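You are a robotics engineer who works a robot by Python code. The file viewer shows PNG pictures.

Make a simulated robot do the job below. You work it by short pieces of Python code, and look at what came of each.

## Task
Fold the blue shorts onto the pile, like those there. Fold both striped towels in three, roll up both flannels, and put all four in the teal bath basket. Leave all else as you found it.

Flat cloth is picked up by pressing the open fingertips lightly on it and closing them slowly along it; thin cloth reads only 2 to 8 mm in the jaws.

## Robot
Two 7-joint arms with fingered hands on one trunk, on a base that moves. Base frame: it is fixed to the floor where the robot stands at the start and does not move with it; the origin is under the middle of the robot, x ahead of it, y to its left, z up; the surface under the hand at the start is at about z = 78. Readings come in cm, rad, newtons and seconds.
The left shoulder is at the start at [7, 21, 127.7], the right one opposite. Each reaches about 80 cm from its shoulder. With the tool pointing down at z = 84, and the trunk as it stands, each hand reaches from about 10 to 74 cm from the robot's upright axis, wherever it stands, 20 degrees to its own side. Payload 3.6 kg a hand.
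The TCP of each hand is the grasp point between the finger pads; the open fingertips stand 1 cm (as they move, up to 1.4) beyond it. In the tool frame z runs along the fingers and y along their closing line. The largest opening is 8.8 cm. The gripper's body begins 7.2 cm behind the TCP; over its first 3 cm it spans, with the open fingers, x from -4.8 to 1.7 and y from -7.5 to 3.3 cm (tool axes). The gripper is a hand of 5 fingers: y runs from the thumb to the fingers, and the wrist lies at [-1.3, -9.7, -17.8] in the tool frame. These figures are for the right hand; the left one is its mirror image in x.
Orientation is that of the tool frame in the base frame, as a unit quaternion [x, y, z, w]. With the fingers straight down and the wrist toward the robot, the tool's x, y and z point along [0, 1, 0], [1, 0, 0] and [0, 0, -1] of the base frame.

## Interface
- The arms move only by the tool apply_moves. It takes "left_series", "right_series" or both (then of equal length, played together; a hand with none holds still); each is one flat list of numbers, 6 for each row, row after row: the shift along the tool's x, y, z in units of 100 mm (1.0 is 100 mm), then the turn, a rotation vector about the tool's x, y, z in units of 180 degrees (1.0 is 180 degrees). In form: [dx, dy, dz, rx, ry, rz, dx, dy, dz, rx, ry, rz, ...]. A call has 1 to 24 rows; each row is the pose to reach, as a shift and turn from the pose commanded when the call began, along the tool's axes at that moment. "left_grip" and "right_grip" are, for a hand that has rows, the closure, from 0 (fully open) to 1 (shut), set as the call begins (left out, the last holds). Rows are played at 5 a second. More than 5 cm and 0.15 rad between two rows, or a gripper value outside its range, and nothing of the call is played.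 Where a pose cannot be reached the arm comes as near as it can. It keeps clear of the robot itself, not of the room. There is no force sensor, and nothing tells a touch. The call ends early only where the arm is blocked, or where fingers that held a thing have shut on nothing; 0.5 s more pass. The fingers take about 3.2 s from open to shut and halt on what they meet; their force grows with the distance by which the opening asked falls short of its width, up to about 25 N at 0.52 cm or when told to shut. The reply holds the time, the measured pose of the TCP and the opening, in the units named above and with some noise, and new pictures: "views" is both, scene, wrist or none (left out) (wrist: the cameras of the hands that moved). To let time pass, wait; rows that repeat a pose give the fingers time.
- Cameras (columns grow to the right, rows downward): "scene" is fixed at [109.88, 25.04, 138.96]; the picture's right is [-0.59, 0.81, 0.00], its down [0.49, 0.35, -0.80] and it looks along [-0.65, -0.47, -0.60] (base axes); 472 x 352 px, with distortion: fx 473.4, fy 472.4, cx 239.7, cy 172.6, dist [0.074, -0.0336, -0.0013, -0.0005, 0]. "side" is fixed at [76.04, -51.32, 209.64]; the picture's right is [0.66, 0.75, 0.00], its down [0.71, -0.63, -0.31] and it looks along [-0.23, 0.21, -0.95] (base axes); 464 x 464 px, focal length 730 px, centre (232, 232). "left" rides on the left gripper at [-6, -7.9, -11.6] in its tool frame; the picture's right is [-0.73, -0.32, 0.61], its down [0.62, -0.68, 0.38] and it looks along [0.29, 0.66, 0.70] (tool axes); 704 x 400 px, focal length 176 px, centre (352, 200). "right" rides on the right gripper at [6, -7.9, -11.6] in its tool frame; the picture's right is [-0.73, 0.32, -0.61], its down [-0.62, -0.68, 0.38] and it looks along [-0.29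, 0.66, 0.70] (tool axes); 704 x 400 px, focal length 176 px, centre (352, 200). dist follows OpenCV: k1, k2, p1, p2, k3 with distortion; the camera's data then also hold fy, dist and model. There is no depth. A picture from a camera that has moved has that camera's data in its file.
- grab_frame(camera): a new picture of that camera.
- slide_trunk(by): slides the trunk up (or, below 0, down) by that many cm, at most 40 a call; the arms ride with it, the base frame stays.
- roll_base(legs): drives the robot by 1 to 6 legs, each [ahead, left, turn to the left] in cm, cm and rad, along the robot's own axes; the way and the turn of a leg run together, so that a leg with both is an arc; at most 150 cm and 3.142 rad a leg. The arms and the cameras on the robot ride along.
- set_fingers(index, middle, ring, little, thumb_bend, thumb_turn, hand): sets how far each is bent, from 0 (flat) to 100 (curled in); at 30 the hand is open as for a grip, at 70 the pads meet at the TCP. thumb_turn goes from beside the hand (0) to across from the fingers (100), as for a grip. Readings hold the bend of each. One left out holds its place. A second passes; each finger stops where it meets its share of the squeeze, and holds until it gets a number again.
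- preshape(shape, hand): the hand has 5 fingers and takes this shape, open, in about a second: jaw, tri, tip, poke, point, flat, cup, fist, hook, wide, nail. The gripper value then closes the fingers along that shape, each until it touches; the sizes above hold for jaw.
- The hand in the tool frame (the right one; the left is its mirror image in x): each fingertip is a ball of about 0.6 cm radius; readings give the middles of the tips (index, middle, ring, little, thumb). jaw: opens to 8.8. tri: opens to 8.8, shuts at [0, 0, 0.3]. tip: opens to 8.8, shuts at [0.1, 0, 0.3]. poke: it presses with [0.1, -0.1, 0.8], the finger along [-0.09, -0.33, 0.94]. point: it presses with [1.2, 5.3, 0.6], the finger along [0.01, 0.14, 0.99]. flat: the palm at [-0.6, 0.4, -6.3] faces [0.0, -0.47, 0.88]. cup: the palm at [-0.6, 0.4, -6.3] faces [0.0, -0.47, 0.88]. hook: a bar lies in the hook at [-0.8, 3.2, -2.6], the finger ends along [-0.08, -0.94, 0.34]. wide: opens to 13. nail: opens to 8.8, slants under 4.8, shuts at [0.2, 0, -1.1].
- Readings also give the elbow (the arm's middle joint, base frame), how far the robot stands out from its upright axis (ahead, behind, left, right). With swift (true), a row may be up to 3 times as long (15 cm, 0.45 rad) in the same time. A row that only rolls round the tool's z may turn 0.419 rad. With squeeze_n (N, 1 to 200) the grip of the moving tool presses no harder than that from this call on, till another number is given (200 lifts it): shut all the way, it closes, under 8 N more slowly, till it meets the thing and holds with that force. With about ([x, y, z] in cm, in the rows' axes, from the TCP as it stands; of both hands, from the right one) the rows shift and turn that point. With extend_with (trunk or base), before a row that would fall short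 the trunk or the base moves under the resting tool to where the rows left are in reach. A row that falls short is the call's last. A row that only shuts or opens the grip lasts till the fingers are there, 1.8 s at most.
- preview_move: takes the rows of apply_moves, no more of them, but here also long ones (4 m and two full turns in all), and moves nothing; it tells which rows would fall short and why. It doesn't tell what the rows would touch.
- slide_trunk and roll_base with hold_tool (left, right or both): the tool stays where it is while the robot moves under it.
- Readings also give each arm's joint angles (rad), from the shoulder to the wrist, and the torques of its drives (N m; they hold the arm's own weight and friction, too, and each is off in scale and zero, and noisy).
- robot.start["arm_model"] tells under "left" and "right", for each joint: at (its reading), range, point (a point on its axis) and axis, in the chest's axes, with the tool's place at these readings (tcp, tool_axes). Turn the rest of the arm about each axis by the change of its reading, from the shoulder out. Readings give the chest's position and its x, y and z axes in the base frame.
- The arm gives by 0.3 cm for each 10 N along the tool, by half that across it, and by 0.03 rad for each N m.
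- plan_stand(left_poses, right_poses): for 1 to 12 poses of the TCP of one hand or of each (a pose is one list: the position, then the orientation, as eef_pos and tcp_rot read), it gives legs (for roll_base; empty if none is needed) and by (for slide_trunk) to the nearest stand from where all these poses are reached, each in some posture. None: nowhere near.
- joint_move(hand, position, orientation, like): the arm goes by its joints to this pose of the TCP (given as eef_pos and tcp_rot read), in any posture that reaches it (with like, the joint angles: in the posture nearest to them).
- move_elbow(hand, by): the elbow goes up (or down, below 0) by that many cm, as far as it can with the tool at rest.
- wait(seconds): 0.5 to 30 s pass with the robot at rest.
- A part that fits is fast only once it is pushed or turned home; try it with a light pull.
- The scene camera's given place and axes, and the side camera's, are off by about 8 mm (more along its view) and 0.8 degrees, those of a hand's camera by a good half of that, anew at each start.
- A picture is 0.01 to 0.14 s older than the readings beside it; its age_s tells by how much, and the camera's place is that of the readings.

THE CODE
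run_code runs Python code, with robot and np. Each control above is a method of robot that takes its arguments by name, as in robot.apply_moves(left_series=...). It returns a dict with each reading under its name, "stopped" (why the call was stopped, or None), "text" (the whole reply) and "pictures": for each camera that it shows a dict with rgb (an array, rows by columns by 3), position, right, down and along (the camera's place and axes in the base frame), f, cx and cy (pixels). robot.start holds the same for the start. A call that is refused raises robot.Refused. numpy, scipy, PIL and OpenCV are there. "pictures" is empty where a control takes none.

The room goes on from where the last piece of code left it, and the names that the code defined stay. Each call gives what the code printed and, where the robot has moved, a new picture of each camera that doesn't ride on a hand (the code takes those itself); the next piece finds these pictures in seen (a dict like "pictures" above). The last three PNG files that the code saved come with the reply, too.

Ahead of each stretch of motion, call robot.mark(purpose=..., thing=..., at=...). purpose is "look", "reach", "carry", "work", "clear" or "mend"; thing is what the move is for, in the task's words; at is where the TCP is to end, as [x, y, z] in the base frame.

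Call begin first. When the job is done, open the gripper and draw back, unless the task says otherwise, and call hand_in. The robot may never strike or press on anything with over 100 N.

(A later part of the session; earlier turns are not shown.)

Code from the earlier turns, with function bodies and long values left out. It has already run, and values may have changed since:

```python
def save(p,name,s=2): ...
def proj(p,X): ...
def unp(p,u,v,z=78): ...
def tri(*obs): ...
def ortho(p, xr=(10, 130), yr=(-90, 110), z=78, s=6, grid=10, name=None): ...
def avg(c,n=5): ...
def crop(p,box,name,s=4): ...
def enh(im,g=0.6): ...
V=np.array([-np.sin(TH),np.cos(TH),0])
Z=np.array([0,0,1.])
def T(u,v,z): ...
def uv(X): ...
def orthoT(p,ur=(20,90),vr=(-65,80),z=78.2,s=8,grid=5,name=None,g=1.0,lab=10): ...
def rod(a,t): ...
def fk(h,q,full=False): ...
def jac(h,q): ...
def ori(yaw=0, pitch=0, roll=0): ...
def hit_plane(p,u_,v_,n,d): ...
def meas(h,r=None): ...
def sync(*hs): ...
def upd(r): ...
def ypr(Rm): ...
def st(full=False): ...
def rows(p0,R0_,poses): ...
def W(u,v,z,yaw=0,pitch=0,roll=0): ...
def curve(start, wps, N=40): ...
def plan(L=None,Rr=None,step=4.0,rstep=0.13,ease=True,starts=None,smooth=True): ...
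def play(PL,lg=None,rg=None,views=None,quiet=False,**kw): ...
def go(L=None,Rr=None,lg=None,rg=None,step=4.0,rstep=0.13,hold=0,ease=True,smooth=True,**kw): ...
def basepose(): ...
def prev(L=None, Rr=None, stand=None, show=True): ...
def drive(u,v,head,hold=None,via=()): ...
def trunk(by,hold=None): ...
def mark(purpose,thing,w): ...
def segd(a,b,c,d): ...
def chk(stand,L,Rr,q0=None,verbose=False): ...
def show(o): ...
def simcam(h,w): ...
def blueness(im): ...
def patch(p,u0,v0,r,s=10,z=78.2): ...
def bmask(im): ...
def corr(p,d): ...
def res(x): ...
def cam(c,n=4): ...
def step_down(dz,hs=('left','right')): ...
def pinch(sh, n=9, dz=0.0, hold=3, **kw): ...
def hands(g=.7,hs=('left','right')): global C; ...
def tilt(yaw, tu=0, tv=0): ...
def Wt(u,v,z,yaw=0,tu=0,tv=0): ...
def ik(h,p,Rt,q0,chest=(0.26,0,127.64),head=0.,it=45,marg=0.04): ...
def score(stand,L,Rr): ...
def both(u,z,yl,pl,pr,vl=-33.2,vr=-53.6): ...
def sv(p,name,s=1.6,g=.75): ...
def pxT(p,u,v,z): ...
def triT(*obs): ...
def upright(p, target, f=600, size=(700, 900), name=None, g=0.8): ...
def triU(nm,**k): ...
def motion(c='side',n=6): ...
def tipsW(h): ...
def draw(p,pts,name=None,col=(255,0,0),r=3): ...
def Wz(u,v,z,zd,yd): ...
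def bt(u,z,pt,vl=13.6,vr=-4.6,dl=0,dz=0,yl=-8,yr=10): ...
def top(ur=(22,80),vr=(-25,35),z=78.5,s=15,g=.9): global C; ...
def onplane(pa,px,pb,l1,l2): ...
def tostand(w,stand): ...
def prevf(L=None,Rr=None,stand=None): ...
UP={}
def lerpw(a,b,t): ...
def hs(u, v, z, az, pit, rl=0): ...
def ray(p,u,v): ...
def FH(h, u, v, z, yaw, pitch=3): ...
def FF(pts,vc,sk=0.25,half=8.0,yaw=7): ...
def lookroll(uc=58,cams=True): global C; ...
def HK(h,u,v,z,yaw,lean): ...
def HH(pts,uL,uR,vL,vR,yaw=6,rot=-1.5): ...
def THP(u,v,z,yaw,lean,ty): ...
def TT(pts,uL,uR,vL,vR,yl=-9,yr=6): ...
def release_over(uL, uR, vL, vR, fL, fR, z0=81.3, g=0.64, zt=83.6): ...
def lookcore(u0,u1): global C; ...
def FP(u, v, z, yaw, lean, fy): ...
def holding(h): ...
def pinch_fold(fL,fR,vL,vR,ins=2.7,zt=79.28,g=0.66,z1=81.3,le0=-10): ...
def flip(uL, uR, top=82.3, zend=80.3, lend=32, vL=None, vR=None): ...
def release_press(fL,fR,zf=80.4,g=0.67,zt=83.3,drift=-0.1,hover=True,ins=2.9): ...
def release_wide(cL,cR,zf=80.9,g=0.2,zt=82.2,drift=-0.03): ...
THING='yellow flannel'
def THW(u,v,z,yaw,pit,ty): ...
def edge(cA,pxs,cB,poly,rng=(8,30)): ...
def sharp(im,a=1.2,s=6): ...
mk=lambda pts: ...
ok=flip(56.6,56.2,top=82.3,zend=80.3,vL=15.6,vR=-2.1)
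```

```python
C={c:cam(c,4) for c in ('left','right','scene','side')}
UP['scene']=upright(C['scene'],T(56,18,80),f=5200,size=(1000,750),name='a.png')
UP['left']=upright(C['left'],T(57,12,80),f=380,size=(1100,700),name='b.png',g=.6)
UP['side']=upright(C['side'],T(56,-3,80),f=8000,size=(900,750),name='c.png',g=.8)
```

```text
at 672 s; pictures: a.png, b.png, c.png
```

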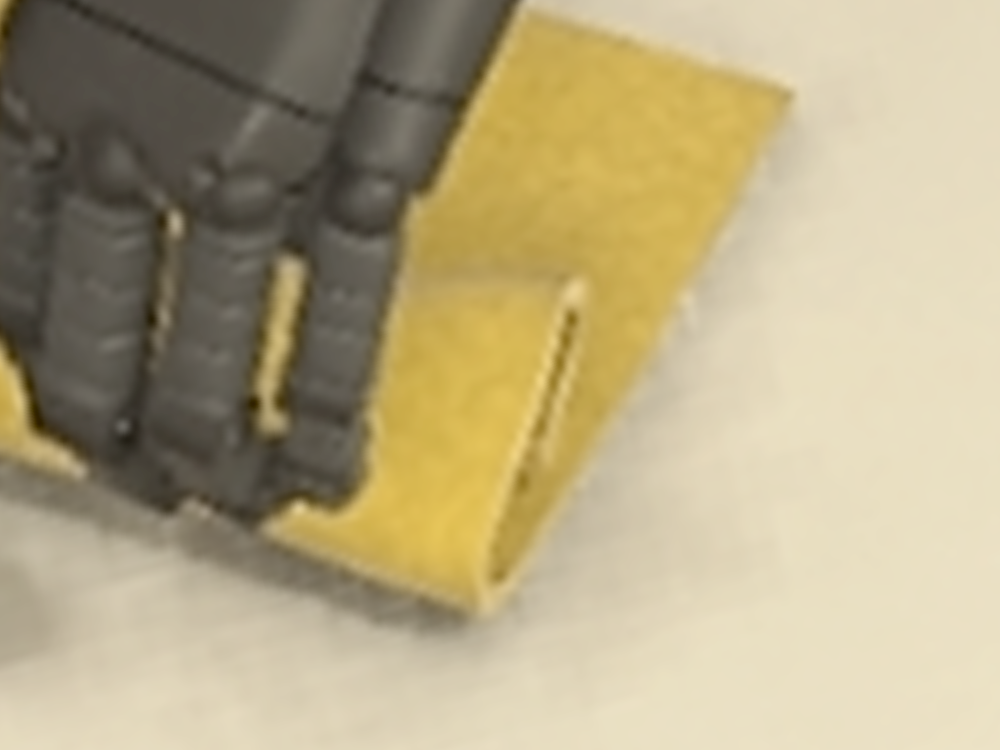

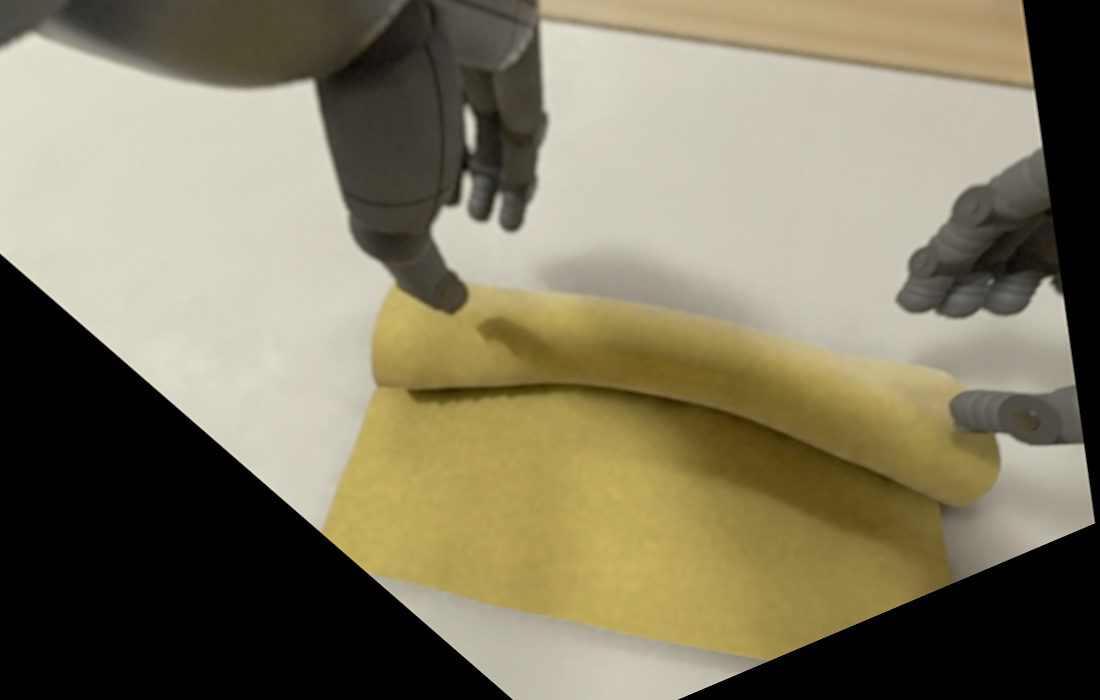

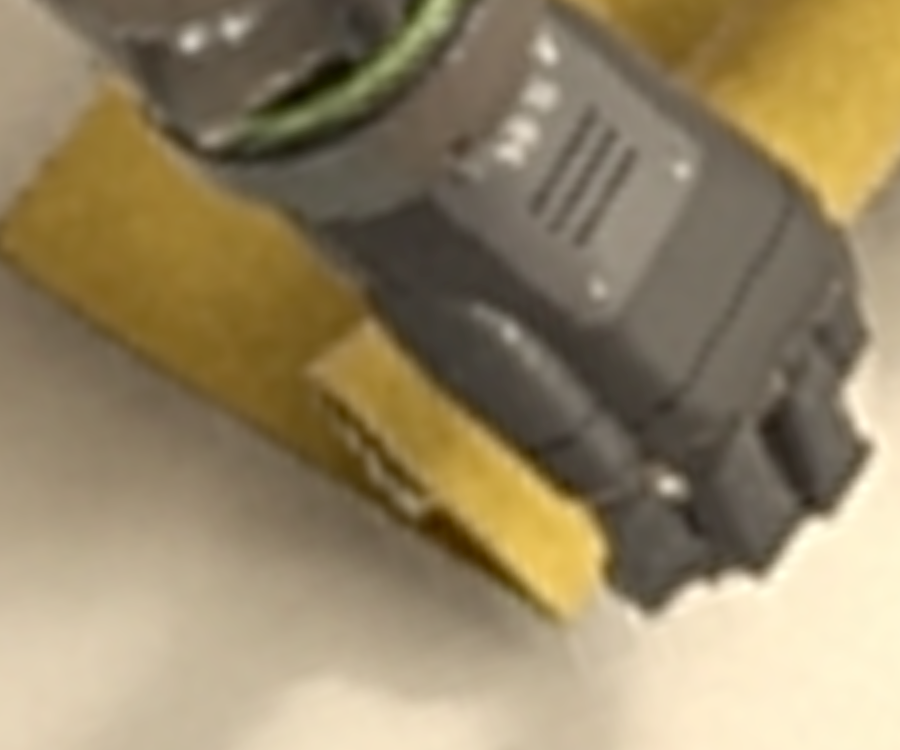

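```python
def onplane_v(p,px,v0):
    o=p['position'];d=p['along']+(px[0]-p['cx'])/p['f']*p['right']+(px[1]-p['cy'])/p['f']*p['down']
    t=(v0-o@V)/(d@V);return uv(o+t*d)
def onplane_z(p,px,z0):
    o=p['position'];d=p['along']+(px[0]-p['cx'])/p['f']*p['right']+(px[1]-p['cy'])/p['f']*p['down']
    t=(z0-o[2])/(d[2]);return uv(o+t*d)
print('corner',onplane_z(UP['scene'],(793,95),78.4).round(1))
triU('corner',scene=(793,95),left=(316,545))
v0=onplane_z(UP['scene'],(793,95),78.4)[1]
for nm,px in dict(lip=(578,283),fold=(482,612),hemend=(527,485),mid=(545,455),topmid=(520,450),base=(600,440)).items():
    print(nm,onplane_v(UP['scene'],px,v0).round(1))
triU('lipL',scene=(582,290),left=(373,345))
triU('lipR',side=(312,375),left=(1000,455))
triU('cornerR',side=(0,232),left=(985,700))
```

```text
corner [46.9 19.3 78.4]
corner [47.4 19.4 78.8] [0.02 0.02]
lip [56.  19.3 82.6]
fold [59.5 19.3 78.7]
hemend [57.8 19.3 79.9]
mid [57.1 19.3 79.9]
topmid [58.1 19.3 81. ]
base [55.  19.3 78. ]
lipL [55.1 18.9 81.4] [0.05 0.05]
lipR [55.2 -4.7 82. ] [0.74 0.74]
cornerR [48.  -5.2 79.3] [0.04 0.04]
at 672 s; pictures: none, as the robot has not moved
```

```python
def pinch_fold2(fL,fR,vL,vR,ins=2.9,zt=79.35,g=0.66,z1=82.3,le0=-10,back=0.7):
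    def pre(f,v,yw):
        return [THP(f-ins+back,v,z1,yw,le0+3,-2.2),THP(f-ins+back*.4,v,(z1+zt)/2,yw,le0+1,-2.2),THP(f-ins,v,zt,yw,le0,-2.2)]
    L=pre(fL,vL,-9);Rr=pre(fR,vR,6)
    seq=((le0,-2.05),(le0-1,-1.8),(le0-2,-1.55),(le0-2,-1.3),(le0-2,-1.1),(le0-2,-1.0),(le0-2,-1.0),(le0-2,-1.0))
    Lc=[THP(fL-ins,vL,zt,-9,le,ty) for le,ty in seq];Rc=[THP(fR-ins,vR,zt,6,le,ty) for le,ty in seq]
    t=prevf(L+Lc[:6],Rr+Rc[:6]);print(t)
    if t!='ok':return None
    mark('reach',THING,L[-1])
    go(L,Rr,lg=g,rg=g,step=1.0,quiet=True)
    for h in('left','right'):print(h,[uv(x).round(1).tolist() for x in tipsW(h)])
    return Lc,Rc
LR=pinch_fold2(59.9,60.0,15.5,-2.0,ins=2.9,zt=79.35,z1=82.6)
lookroll(56)
```

```text
ok
left [[60.9, 14.4, 78.8], [61.3, 15.8, 78.8], [61.5, 17.2, 79.0], [62.1, 18.4, 79.9], [57.1, 15.5, 79.7]]
right [[61.4, -1.0, 78.9], [61.4, -2.4, 78.8], [61.7, -3.8, 79.1], [62.1, -4.9, 80.1], [57.1, -1.8, 79.6]]
at 674 s; pictures: scene, side, a.png, b.png, c.png
```

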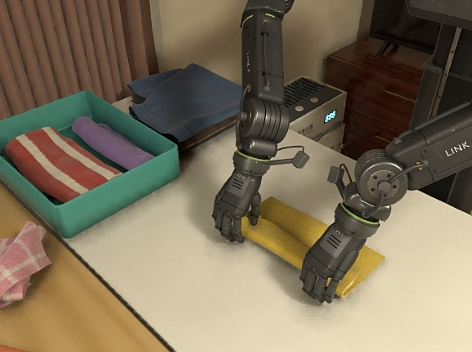

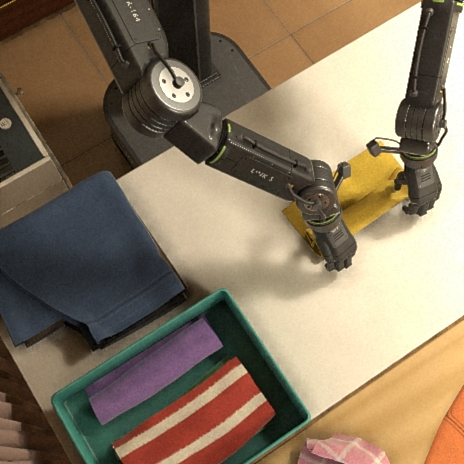

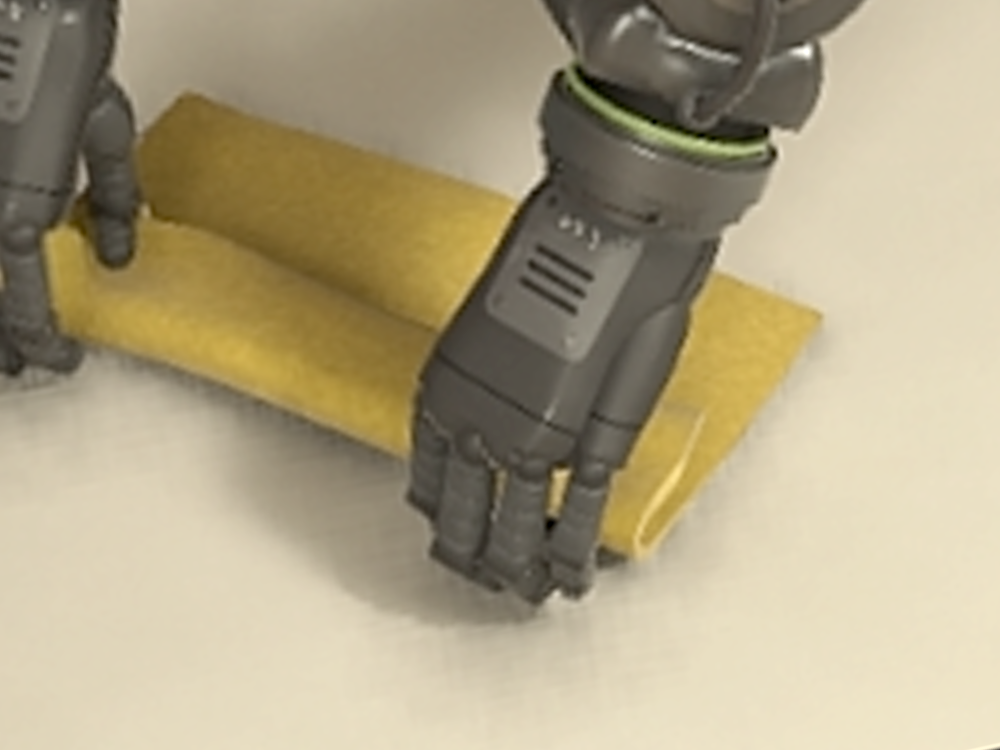

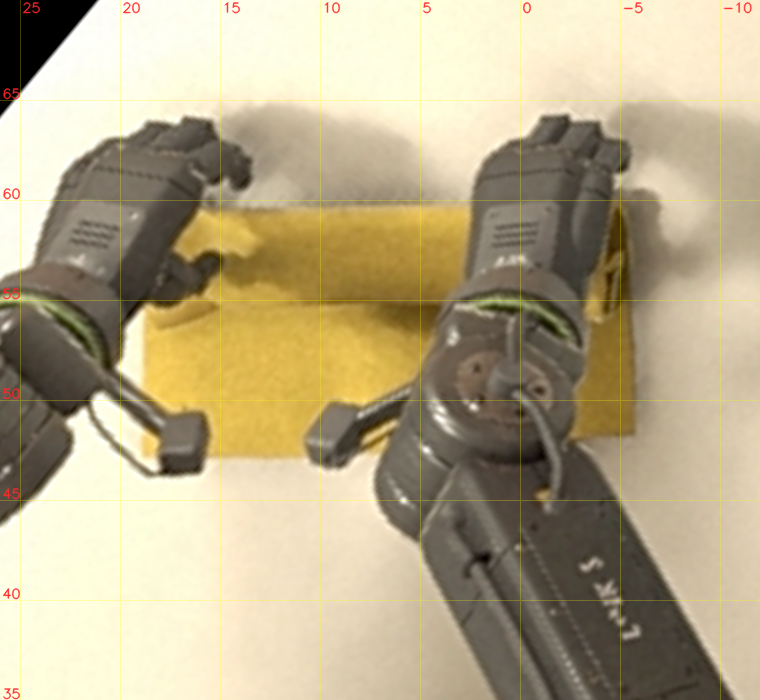

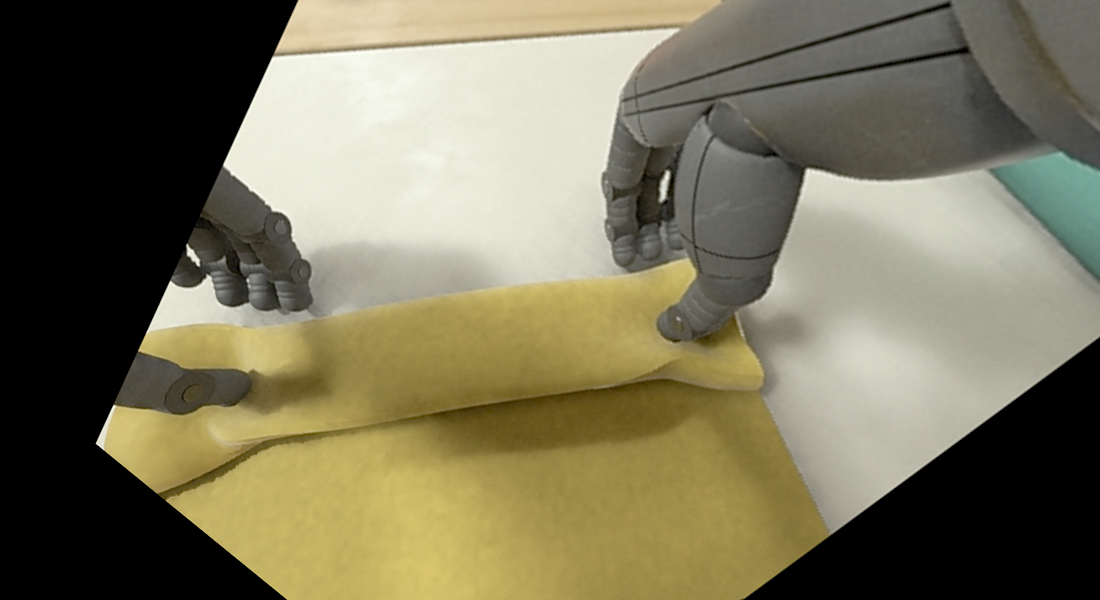

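```python
play({'left':LR[0],'right':LR[1]},1.0,1.0,quiet=True);st(True)
print(holding('left'),holding('right'))
lookroll(56)
```

```text
left uvz [57.98 15.4  79.63] ypr [ -9.3 -11.8  -2. ] err [-0.05  0.06  0.19] gap 0.0 elbow [ 33.  34. 114.] q [ 1.42  0.31 -2.09  1.09  1.33 -0.66  0.9 ]
   bend [68.0, 71.0, 72.0, 72.0, 68.0, 100.0] tips [[-0.46, 0.42, 0.36], [1.08, 0.19, 0.18], [2.27, -0.07, -0.02], [3.55, 0.02, -1.01], [-0.12, -1.04, 0.34]] tau [14.4, 0.41, 3.87, -0.71, -0.19, -0.02, 0.1]
right uvz [58.19 -1.71 79.61] ypr [  6.1 -11.8   1.2] err [0.06 0.19 0.17] gap 0.0 elbow [ 33. -20. 114.] q [ 1.42  0.24 -2.09  1.05  1.31 -0.7   0.99]
   bend [71.0, 72.0, 72.0, 72.0, 64.0, 100.0] tips [[0.5, -0.03, 0.34], [-0.87, -0.01, 0.26], [-2.32, -0.09, 0.0], [-3.64, 0.06, -1.04], [0.04, -1.22, 0.25]] tau [14.4, 1.51, 2.75, -0.29, -0.24, -0.28, -0.09]
t 676.0 base uv [-3.7  5.5] head 0.1 chest z 120.25 stopped None
True True
at 676 s; pictures: scene, side, a.png, b.png, c.png
```

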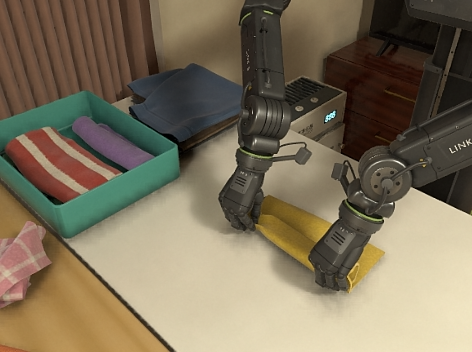

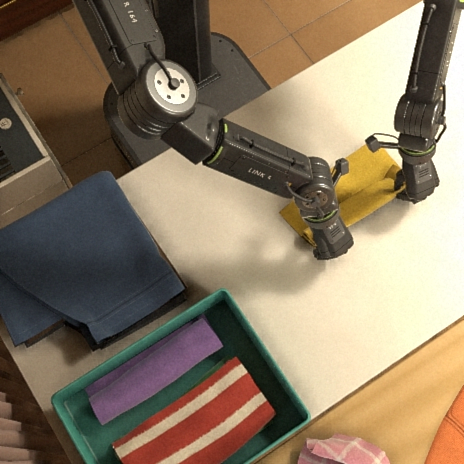

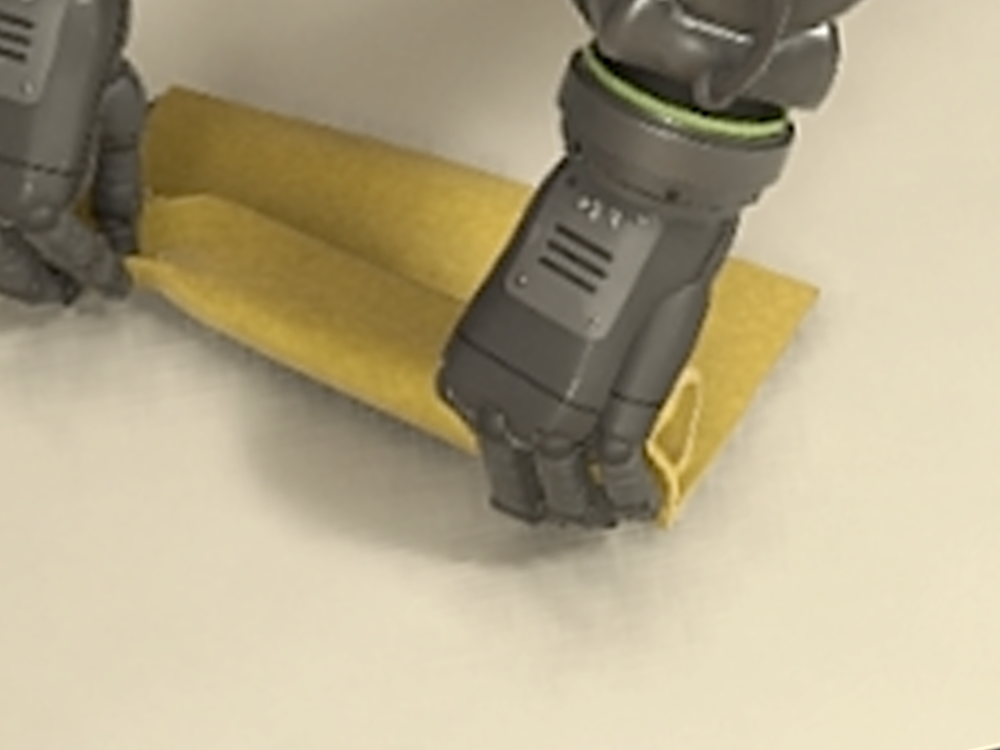

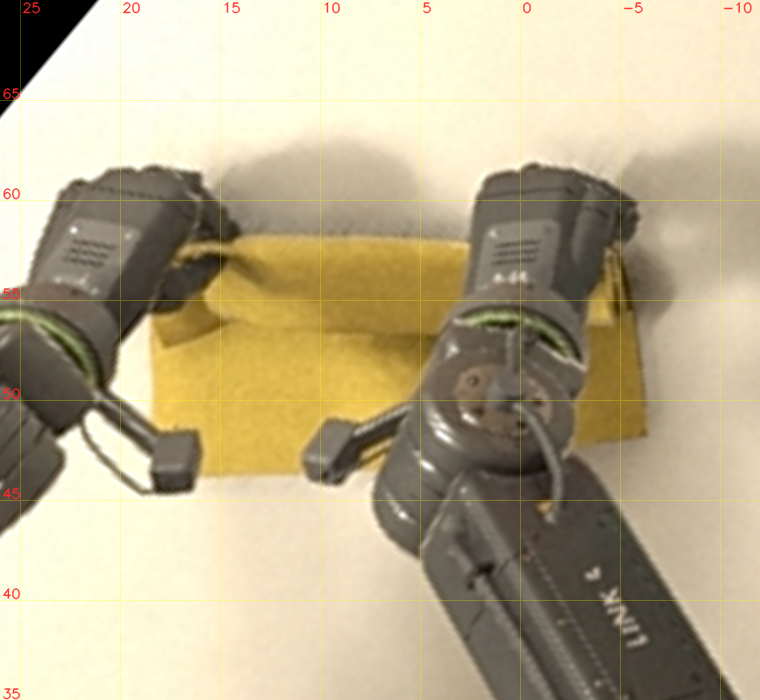

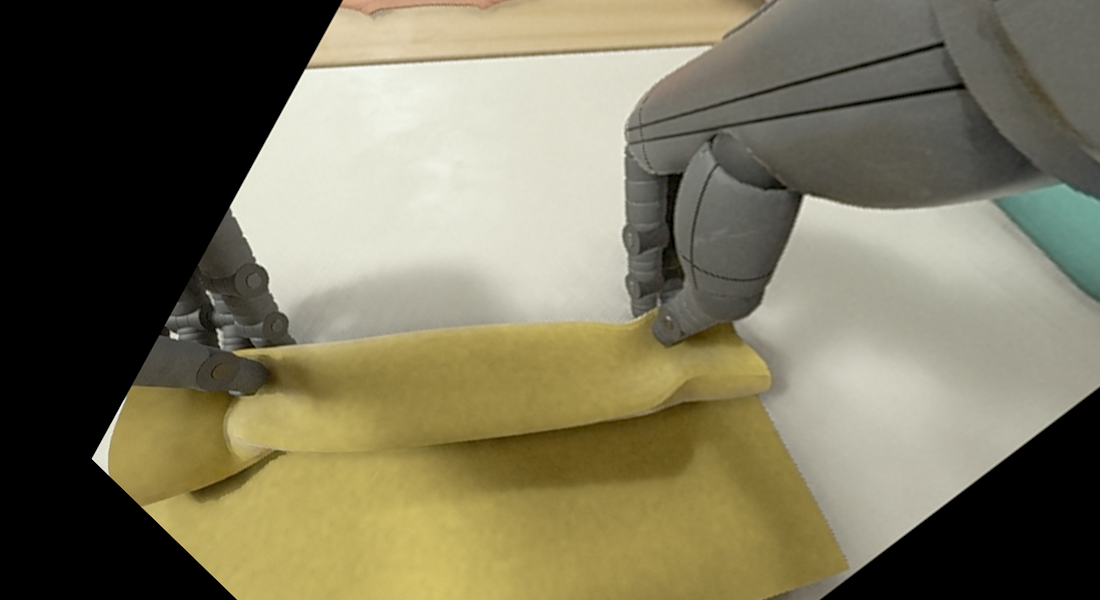

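```python
ok=flip(50.1,50.7,top=82.9,zend=80.5,vL=15.4,vR=-2.2)
print(ok,holding('left'),holding('right'))
lookroll(52)
```

```text
ok
left uvz [49.97 15.44 80.65] ypr [-10.3  31.6   5.2] err [-0.13  0.04  0.15] gap 0.0 elbow [ 28.  41. 109.] q [ 1.19  0.56 -2.1   1.77 -0.35 -1.21  2.02]
   bend [66.0, 71.0, 72.0, 72.0, 69.0, 100.0] tips [[-0.49, 0.46, 0.35], [0.99, 0.16, 0.4], [2.27, -0.07, -0.02], [3.55, 0.02, -1.01], [-0.13, -0.81, 0.31]] tau [10.65, 1.95, 4.09, 1.14, -0.2, -0.74, 0.03]
right uvz [50.64 -2.01 80.74] ypr [ 7.  32.  -3.6] err [-0.06  0.19  0.24] gap 0.0 elbow [ 29. -27. 109.] q [ 1.2   0.48 -2.12  1.72 -0.29 -1.26  2.06]
   bend [70.0, 71.0, 72.0, 72.0, 66.0, 100.0] tips [[0.6, 0.16, 0.37], [-0.88, 0.1, 0.44], [-2.32, -0.09, 0.0], [-3.64, 0.06, -1.04], [0.08, -0.96, 0.25]] tau [10.44, 3.07, 3.32, 0.99, 0.04, -0.8, -0.29]
t 679.3 base uv [-3.7  5.5] head 0.1 chest z 120.28 stopped None
True True True
at 679 s; pictures: scene, side, a.png, b.png, c.png
```

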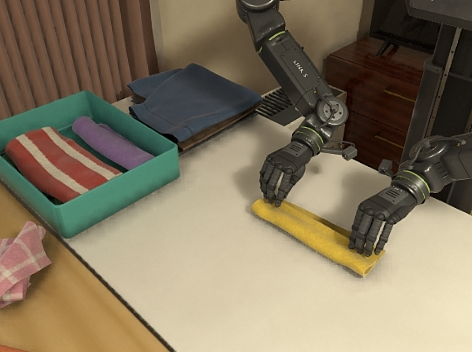

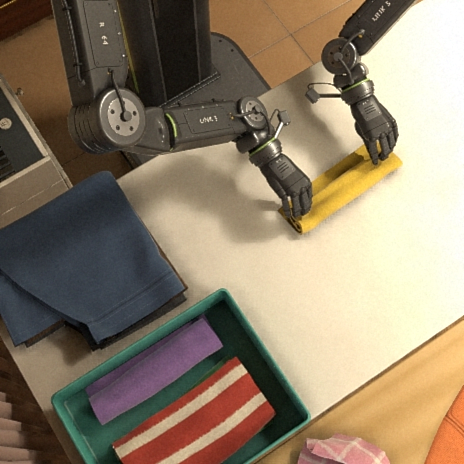

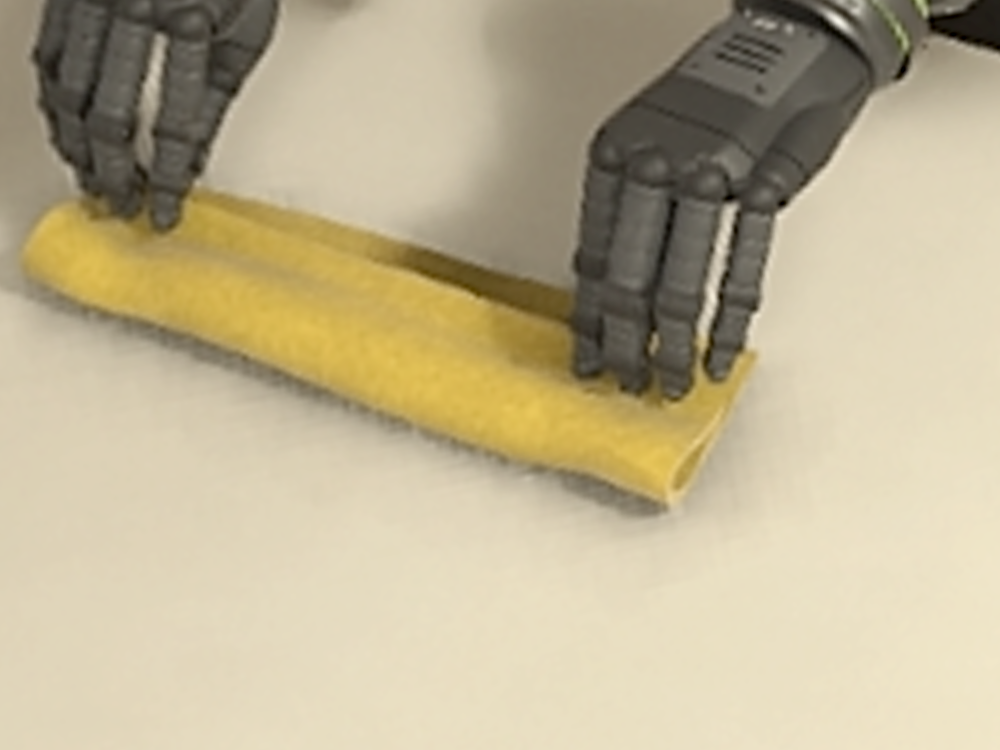

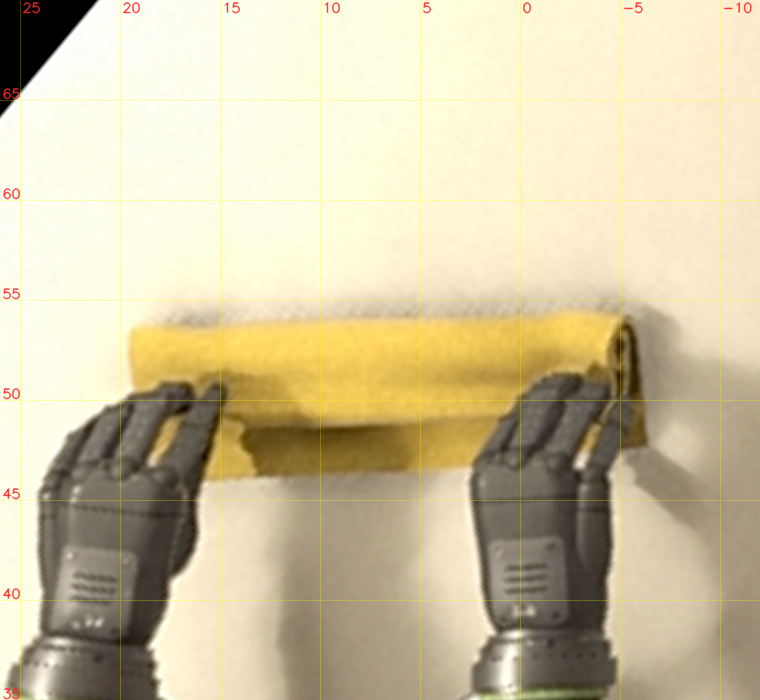

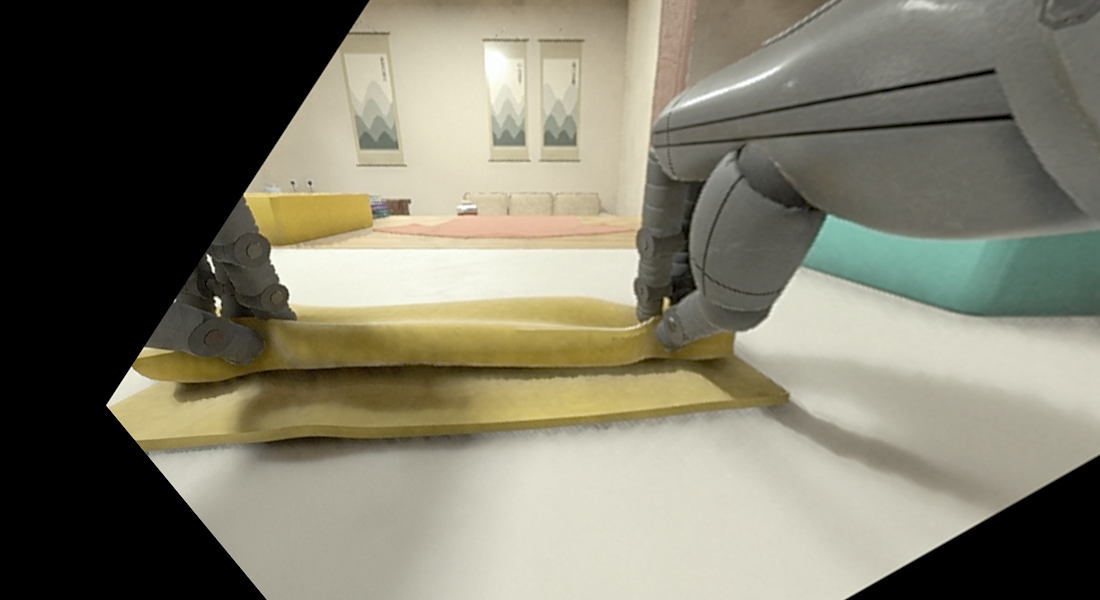

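```python
release_press(53.9,54.5,zf=80.7,zt=83.8,drift=-0.08)
lookroll(52)
```

```text
ok
left uvz [53.24 15.15 83.85] ypr [-9.  -4.8 -1. ] err [ 0.05  0.09 -0.06] gap 2.88 elbow [ 31.  39. 118.] q [ 1.54  0.48 -2.11  1.57  0.88 -0.77  1.38]
right uvz [53.84 -1.85 83.99] ypr [ 6.  -4.8  0.7] err [0.03 0.12 0.08] gap 2.99 elbow [ 32. -26. 117.] q [ 1.51  0.43 -2.06  1.52  0.88 -0.84  1.41]
t 683.5 base uv [-3.7  5.5] head 0.1 chest z 120.25 stopped None
at 684 s; pictures: scene, side, a.png, b.png, c.png
```

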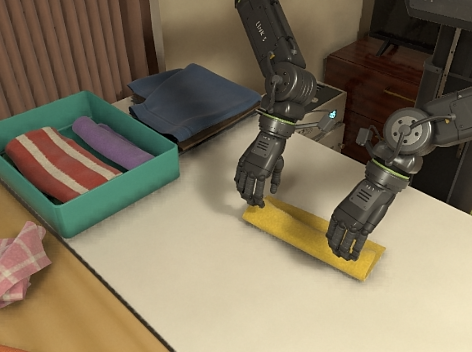

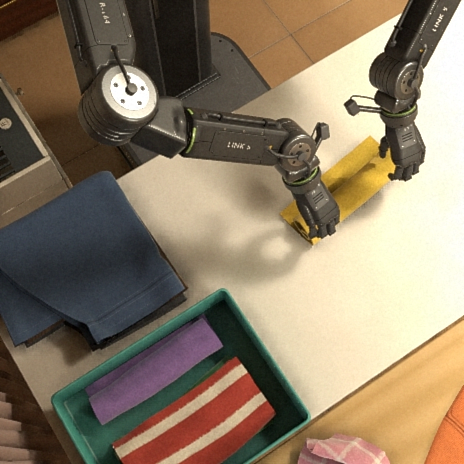

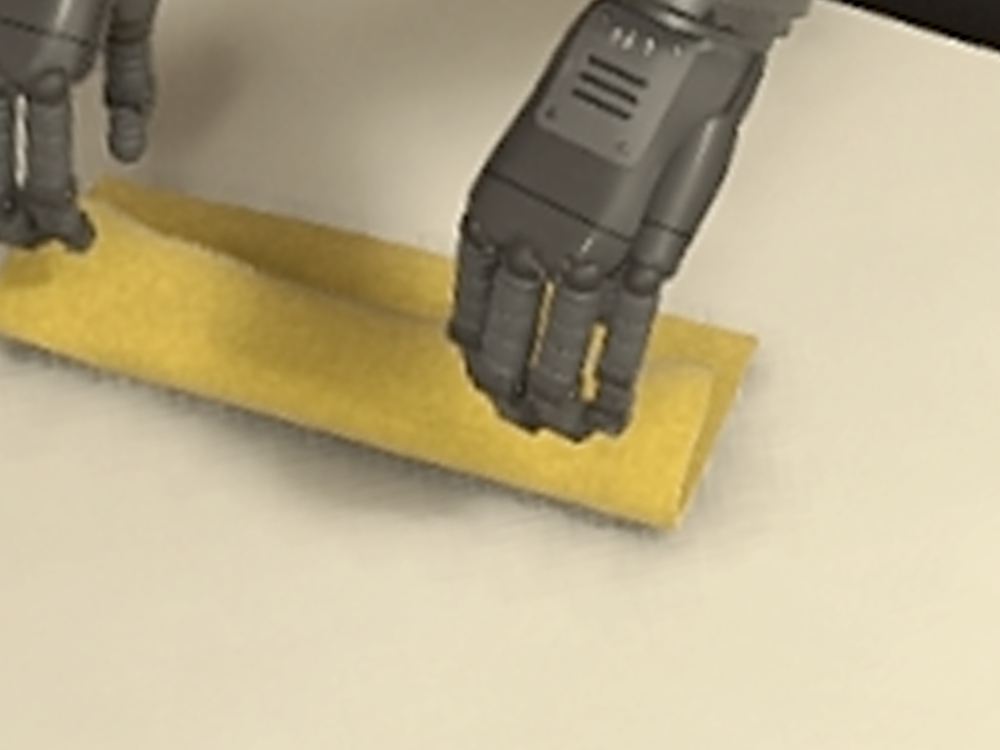

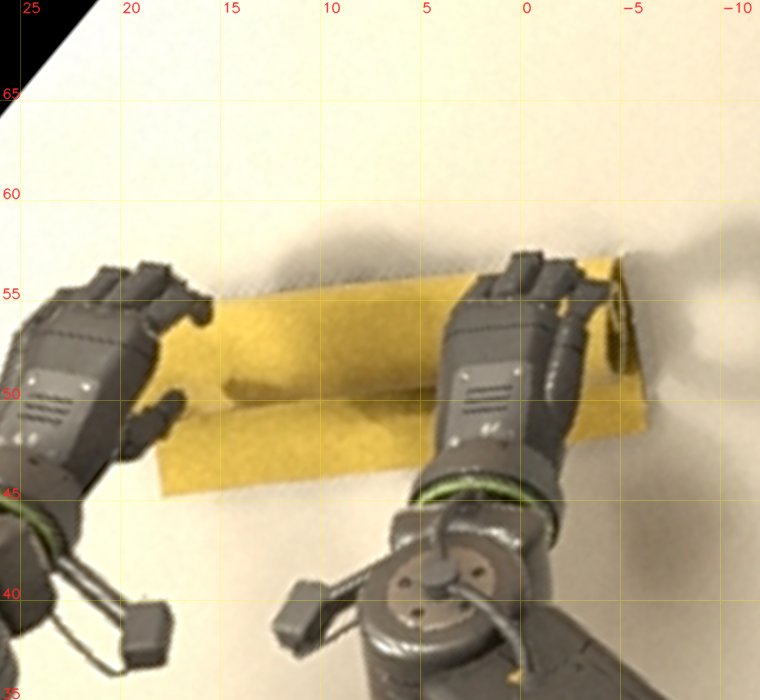

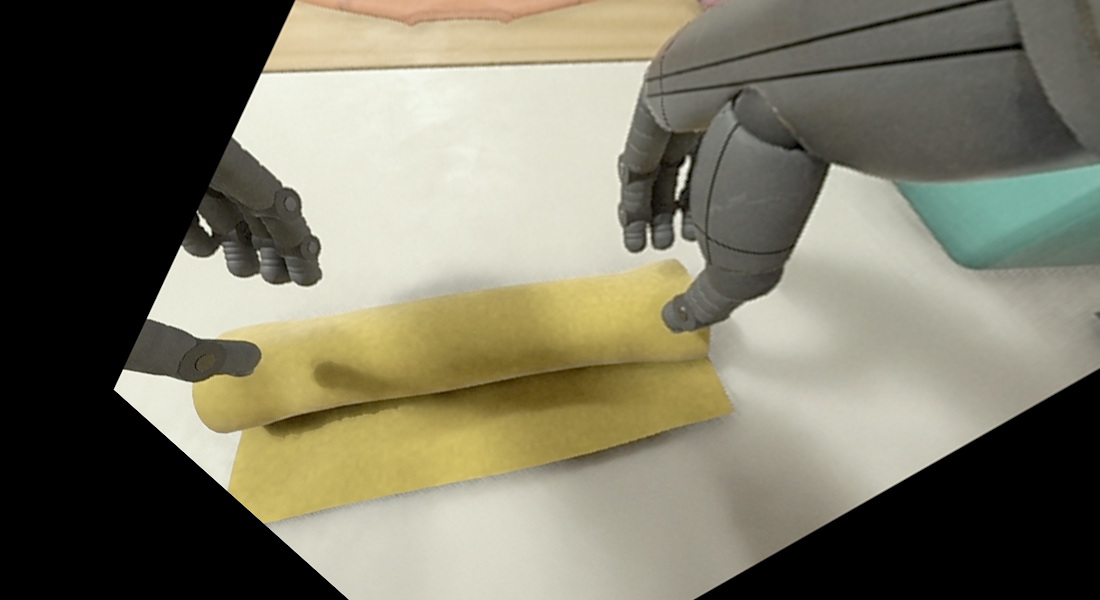

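```python
def rotw(ws,c,deg):
    Rz=rod(Z,np.radians(deg));o=T(c[0],c[1],0)
    return [(Rz@(p-o)+o,Rz@Rm) for p,Rm in ws]
CEN=(55.95,6.75);SK=6.0
def pinch_fold3(f,vL,vR,ins=2.9,zt=79.4,g=0.66,z1=82.6,le0=-10,back=0.6):
    def pre(v,yw):
        return rotw([THP(f-ins+back,v,z1,yw,le0+3,-2.2),THP(f-ins+back*.4,v,(z1+zt)/2,yw,le0+1,-2.2),THP(f-ins,v,zt,yw,le0,-2.2)],CEN,SK)
    L=pre(vL,-9);Rr=pre(vR,6)
    seq=((le0,-2.05),(le0-1,-1.8),(le0-2,-1.55),(le0-2,-1.3),(le0-2,-1.1),(le0-2,-1.0),(le0-2,-1.0),(le0-2,-1.0))
    Lc=rotw([THP(f-ins,vL,zt,-9,le,ty) for le,ty in seq],CEN,SK);Rc=rotw([THP(f-ins,vR,zt,6,le,ty) for le,ty in seq],CEN,SK)
    t=prevf(L+Lc[:6],Rr+Rc[:6]);print(t)
    if t!='ok':return None
    mark('reach',THING,L[-1])
    go(L,Rr,lg=g,rg=g,step=1.0,quiet=True)
    for h in('left','right'):print(h,[uv(x).round(1).tolist() for x in tipsW(h)])
    return Lc,Rc
LR=pinch_fold3(55.95,15.7,-1.7,ins=2.9,zt=79.4,z1=82.4)
lookroll(52)
```

```text
ok
left [[56.2, 14.7, 78.8], [56.4, 16.1, 78.9], [56.5, 17.5, 79.1], [57.0, 18.6, 80.1], [52.2, 15.4, 79.7]]
right [[58.1, -0.4, 79.0], [58.3, -1.8, 78.9], [58.7, -3.2, 79.1], [59.3, -4.4, 80.1], [54.0, -1.8, 79.7]]
at 686 s; pictures: scene, side, a.png, b.png, c.png
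```

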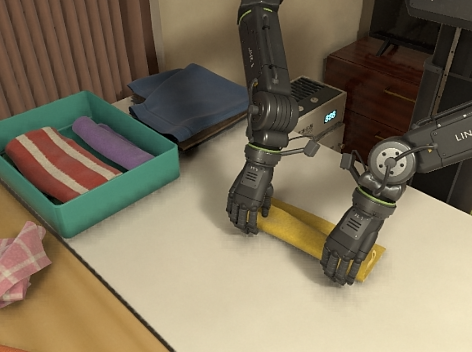

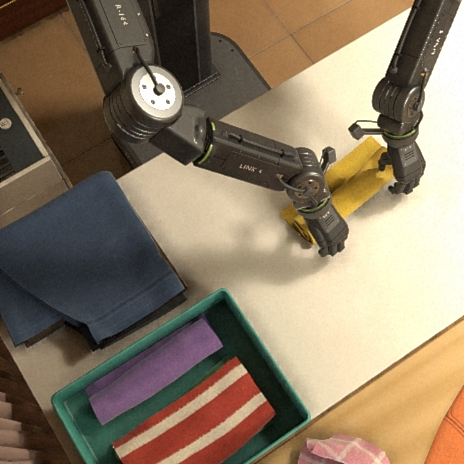

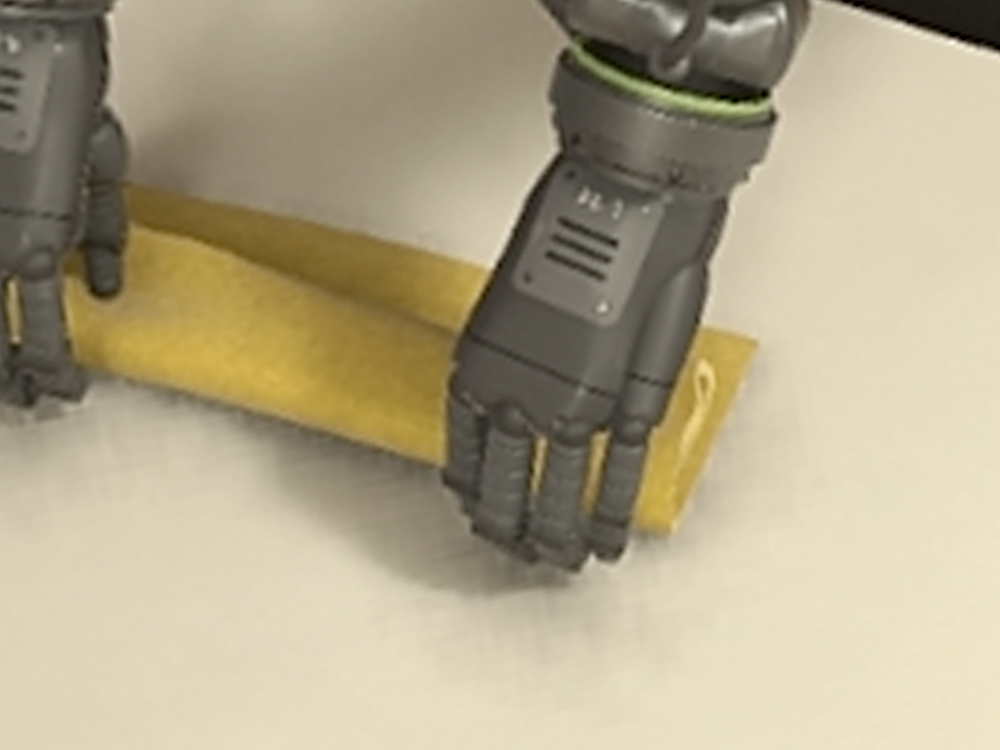

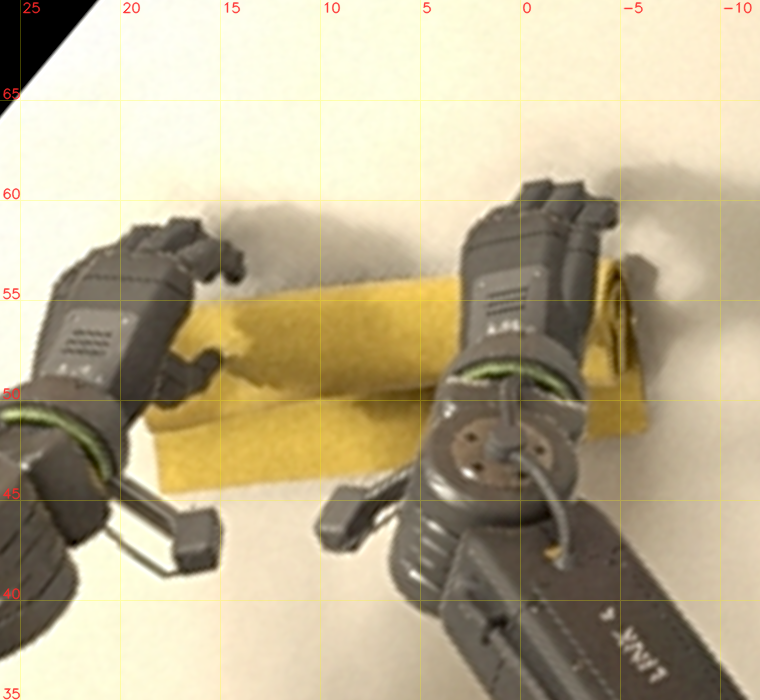

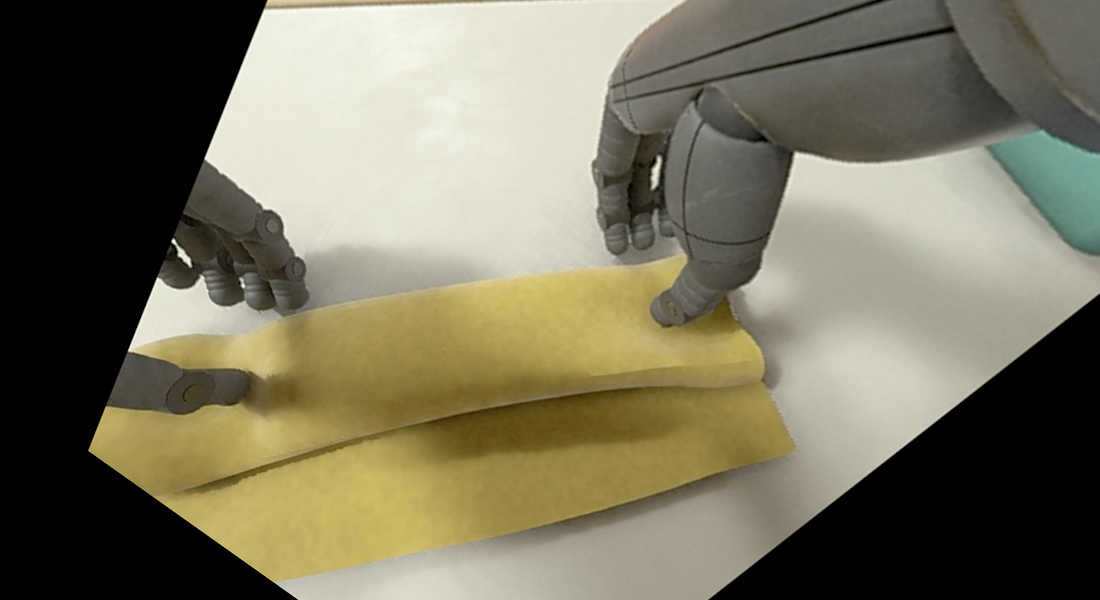

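```python
play({'left':LR[0],'right':LR[1]},1.0,1.0,quiet=True);st(True)
print(holding('left'),holding('right'))
lookroll(52)
```

```text
left uvz [53.2  15.28 79.64] ypr [ -3.3 -11.9  -2. ] err [ 0.03 -0.02  0.15] gap 0.0 elbow [ 32.  36. 115.] q [ 1.45  0.4  -2.11  1.38  1.06 -0.76  1.3 ]
   bend [70.0, 72.0, 72.0, 72.0, 64.0, 100.0] tips [[-0.55, 0.27, 0.35], [0.99, -0.04, 0.36], [2.29, -0.06, -0.07], [3.63, -0.05, -1.0], [0.0, -1.14, 0.15]] tau [13.45, 0.91, 3.69, -0.57, -0.21, -0.47, 0.03]
right uvz [55.   -1.56 79.7 ] ypr [ 12.2 -12.    1.4] err [0.03 0.18 0.21] gap 0.0 elbow [ 32. -23. 115.] q [ 1.43  0.33 -2.07  1.24  1.19 -0.7   1.02]
   bend [70.0, 72.0, 72.0, 72.0, 67.0, 100.0] tips [[0.5, 0.28, 0.4], [-0.91, 0.0, 0.25], [-2.29, -0.08, 0.1], [-3.63, -0.01, -1.03], [0.29, -0.91, 0.18]] tau [12.62, 2.12, 2.69, -0.39, -0.16, -0.51, -0.16]
t 687.8 base uv [-3.7  5.5] head 0.1 chest z 120.26 stopped None
True True
at 688 s; pictures: scene, side, a.png, b.png, c.png
```

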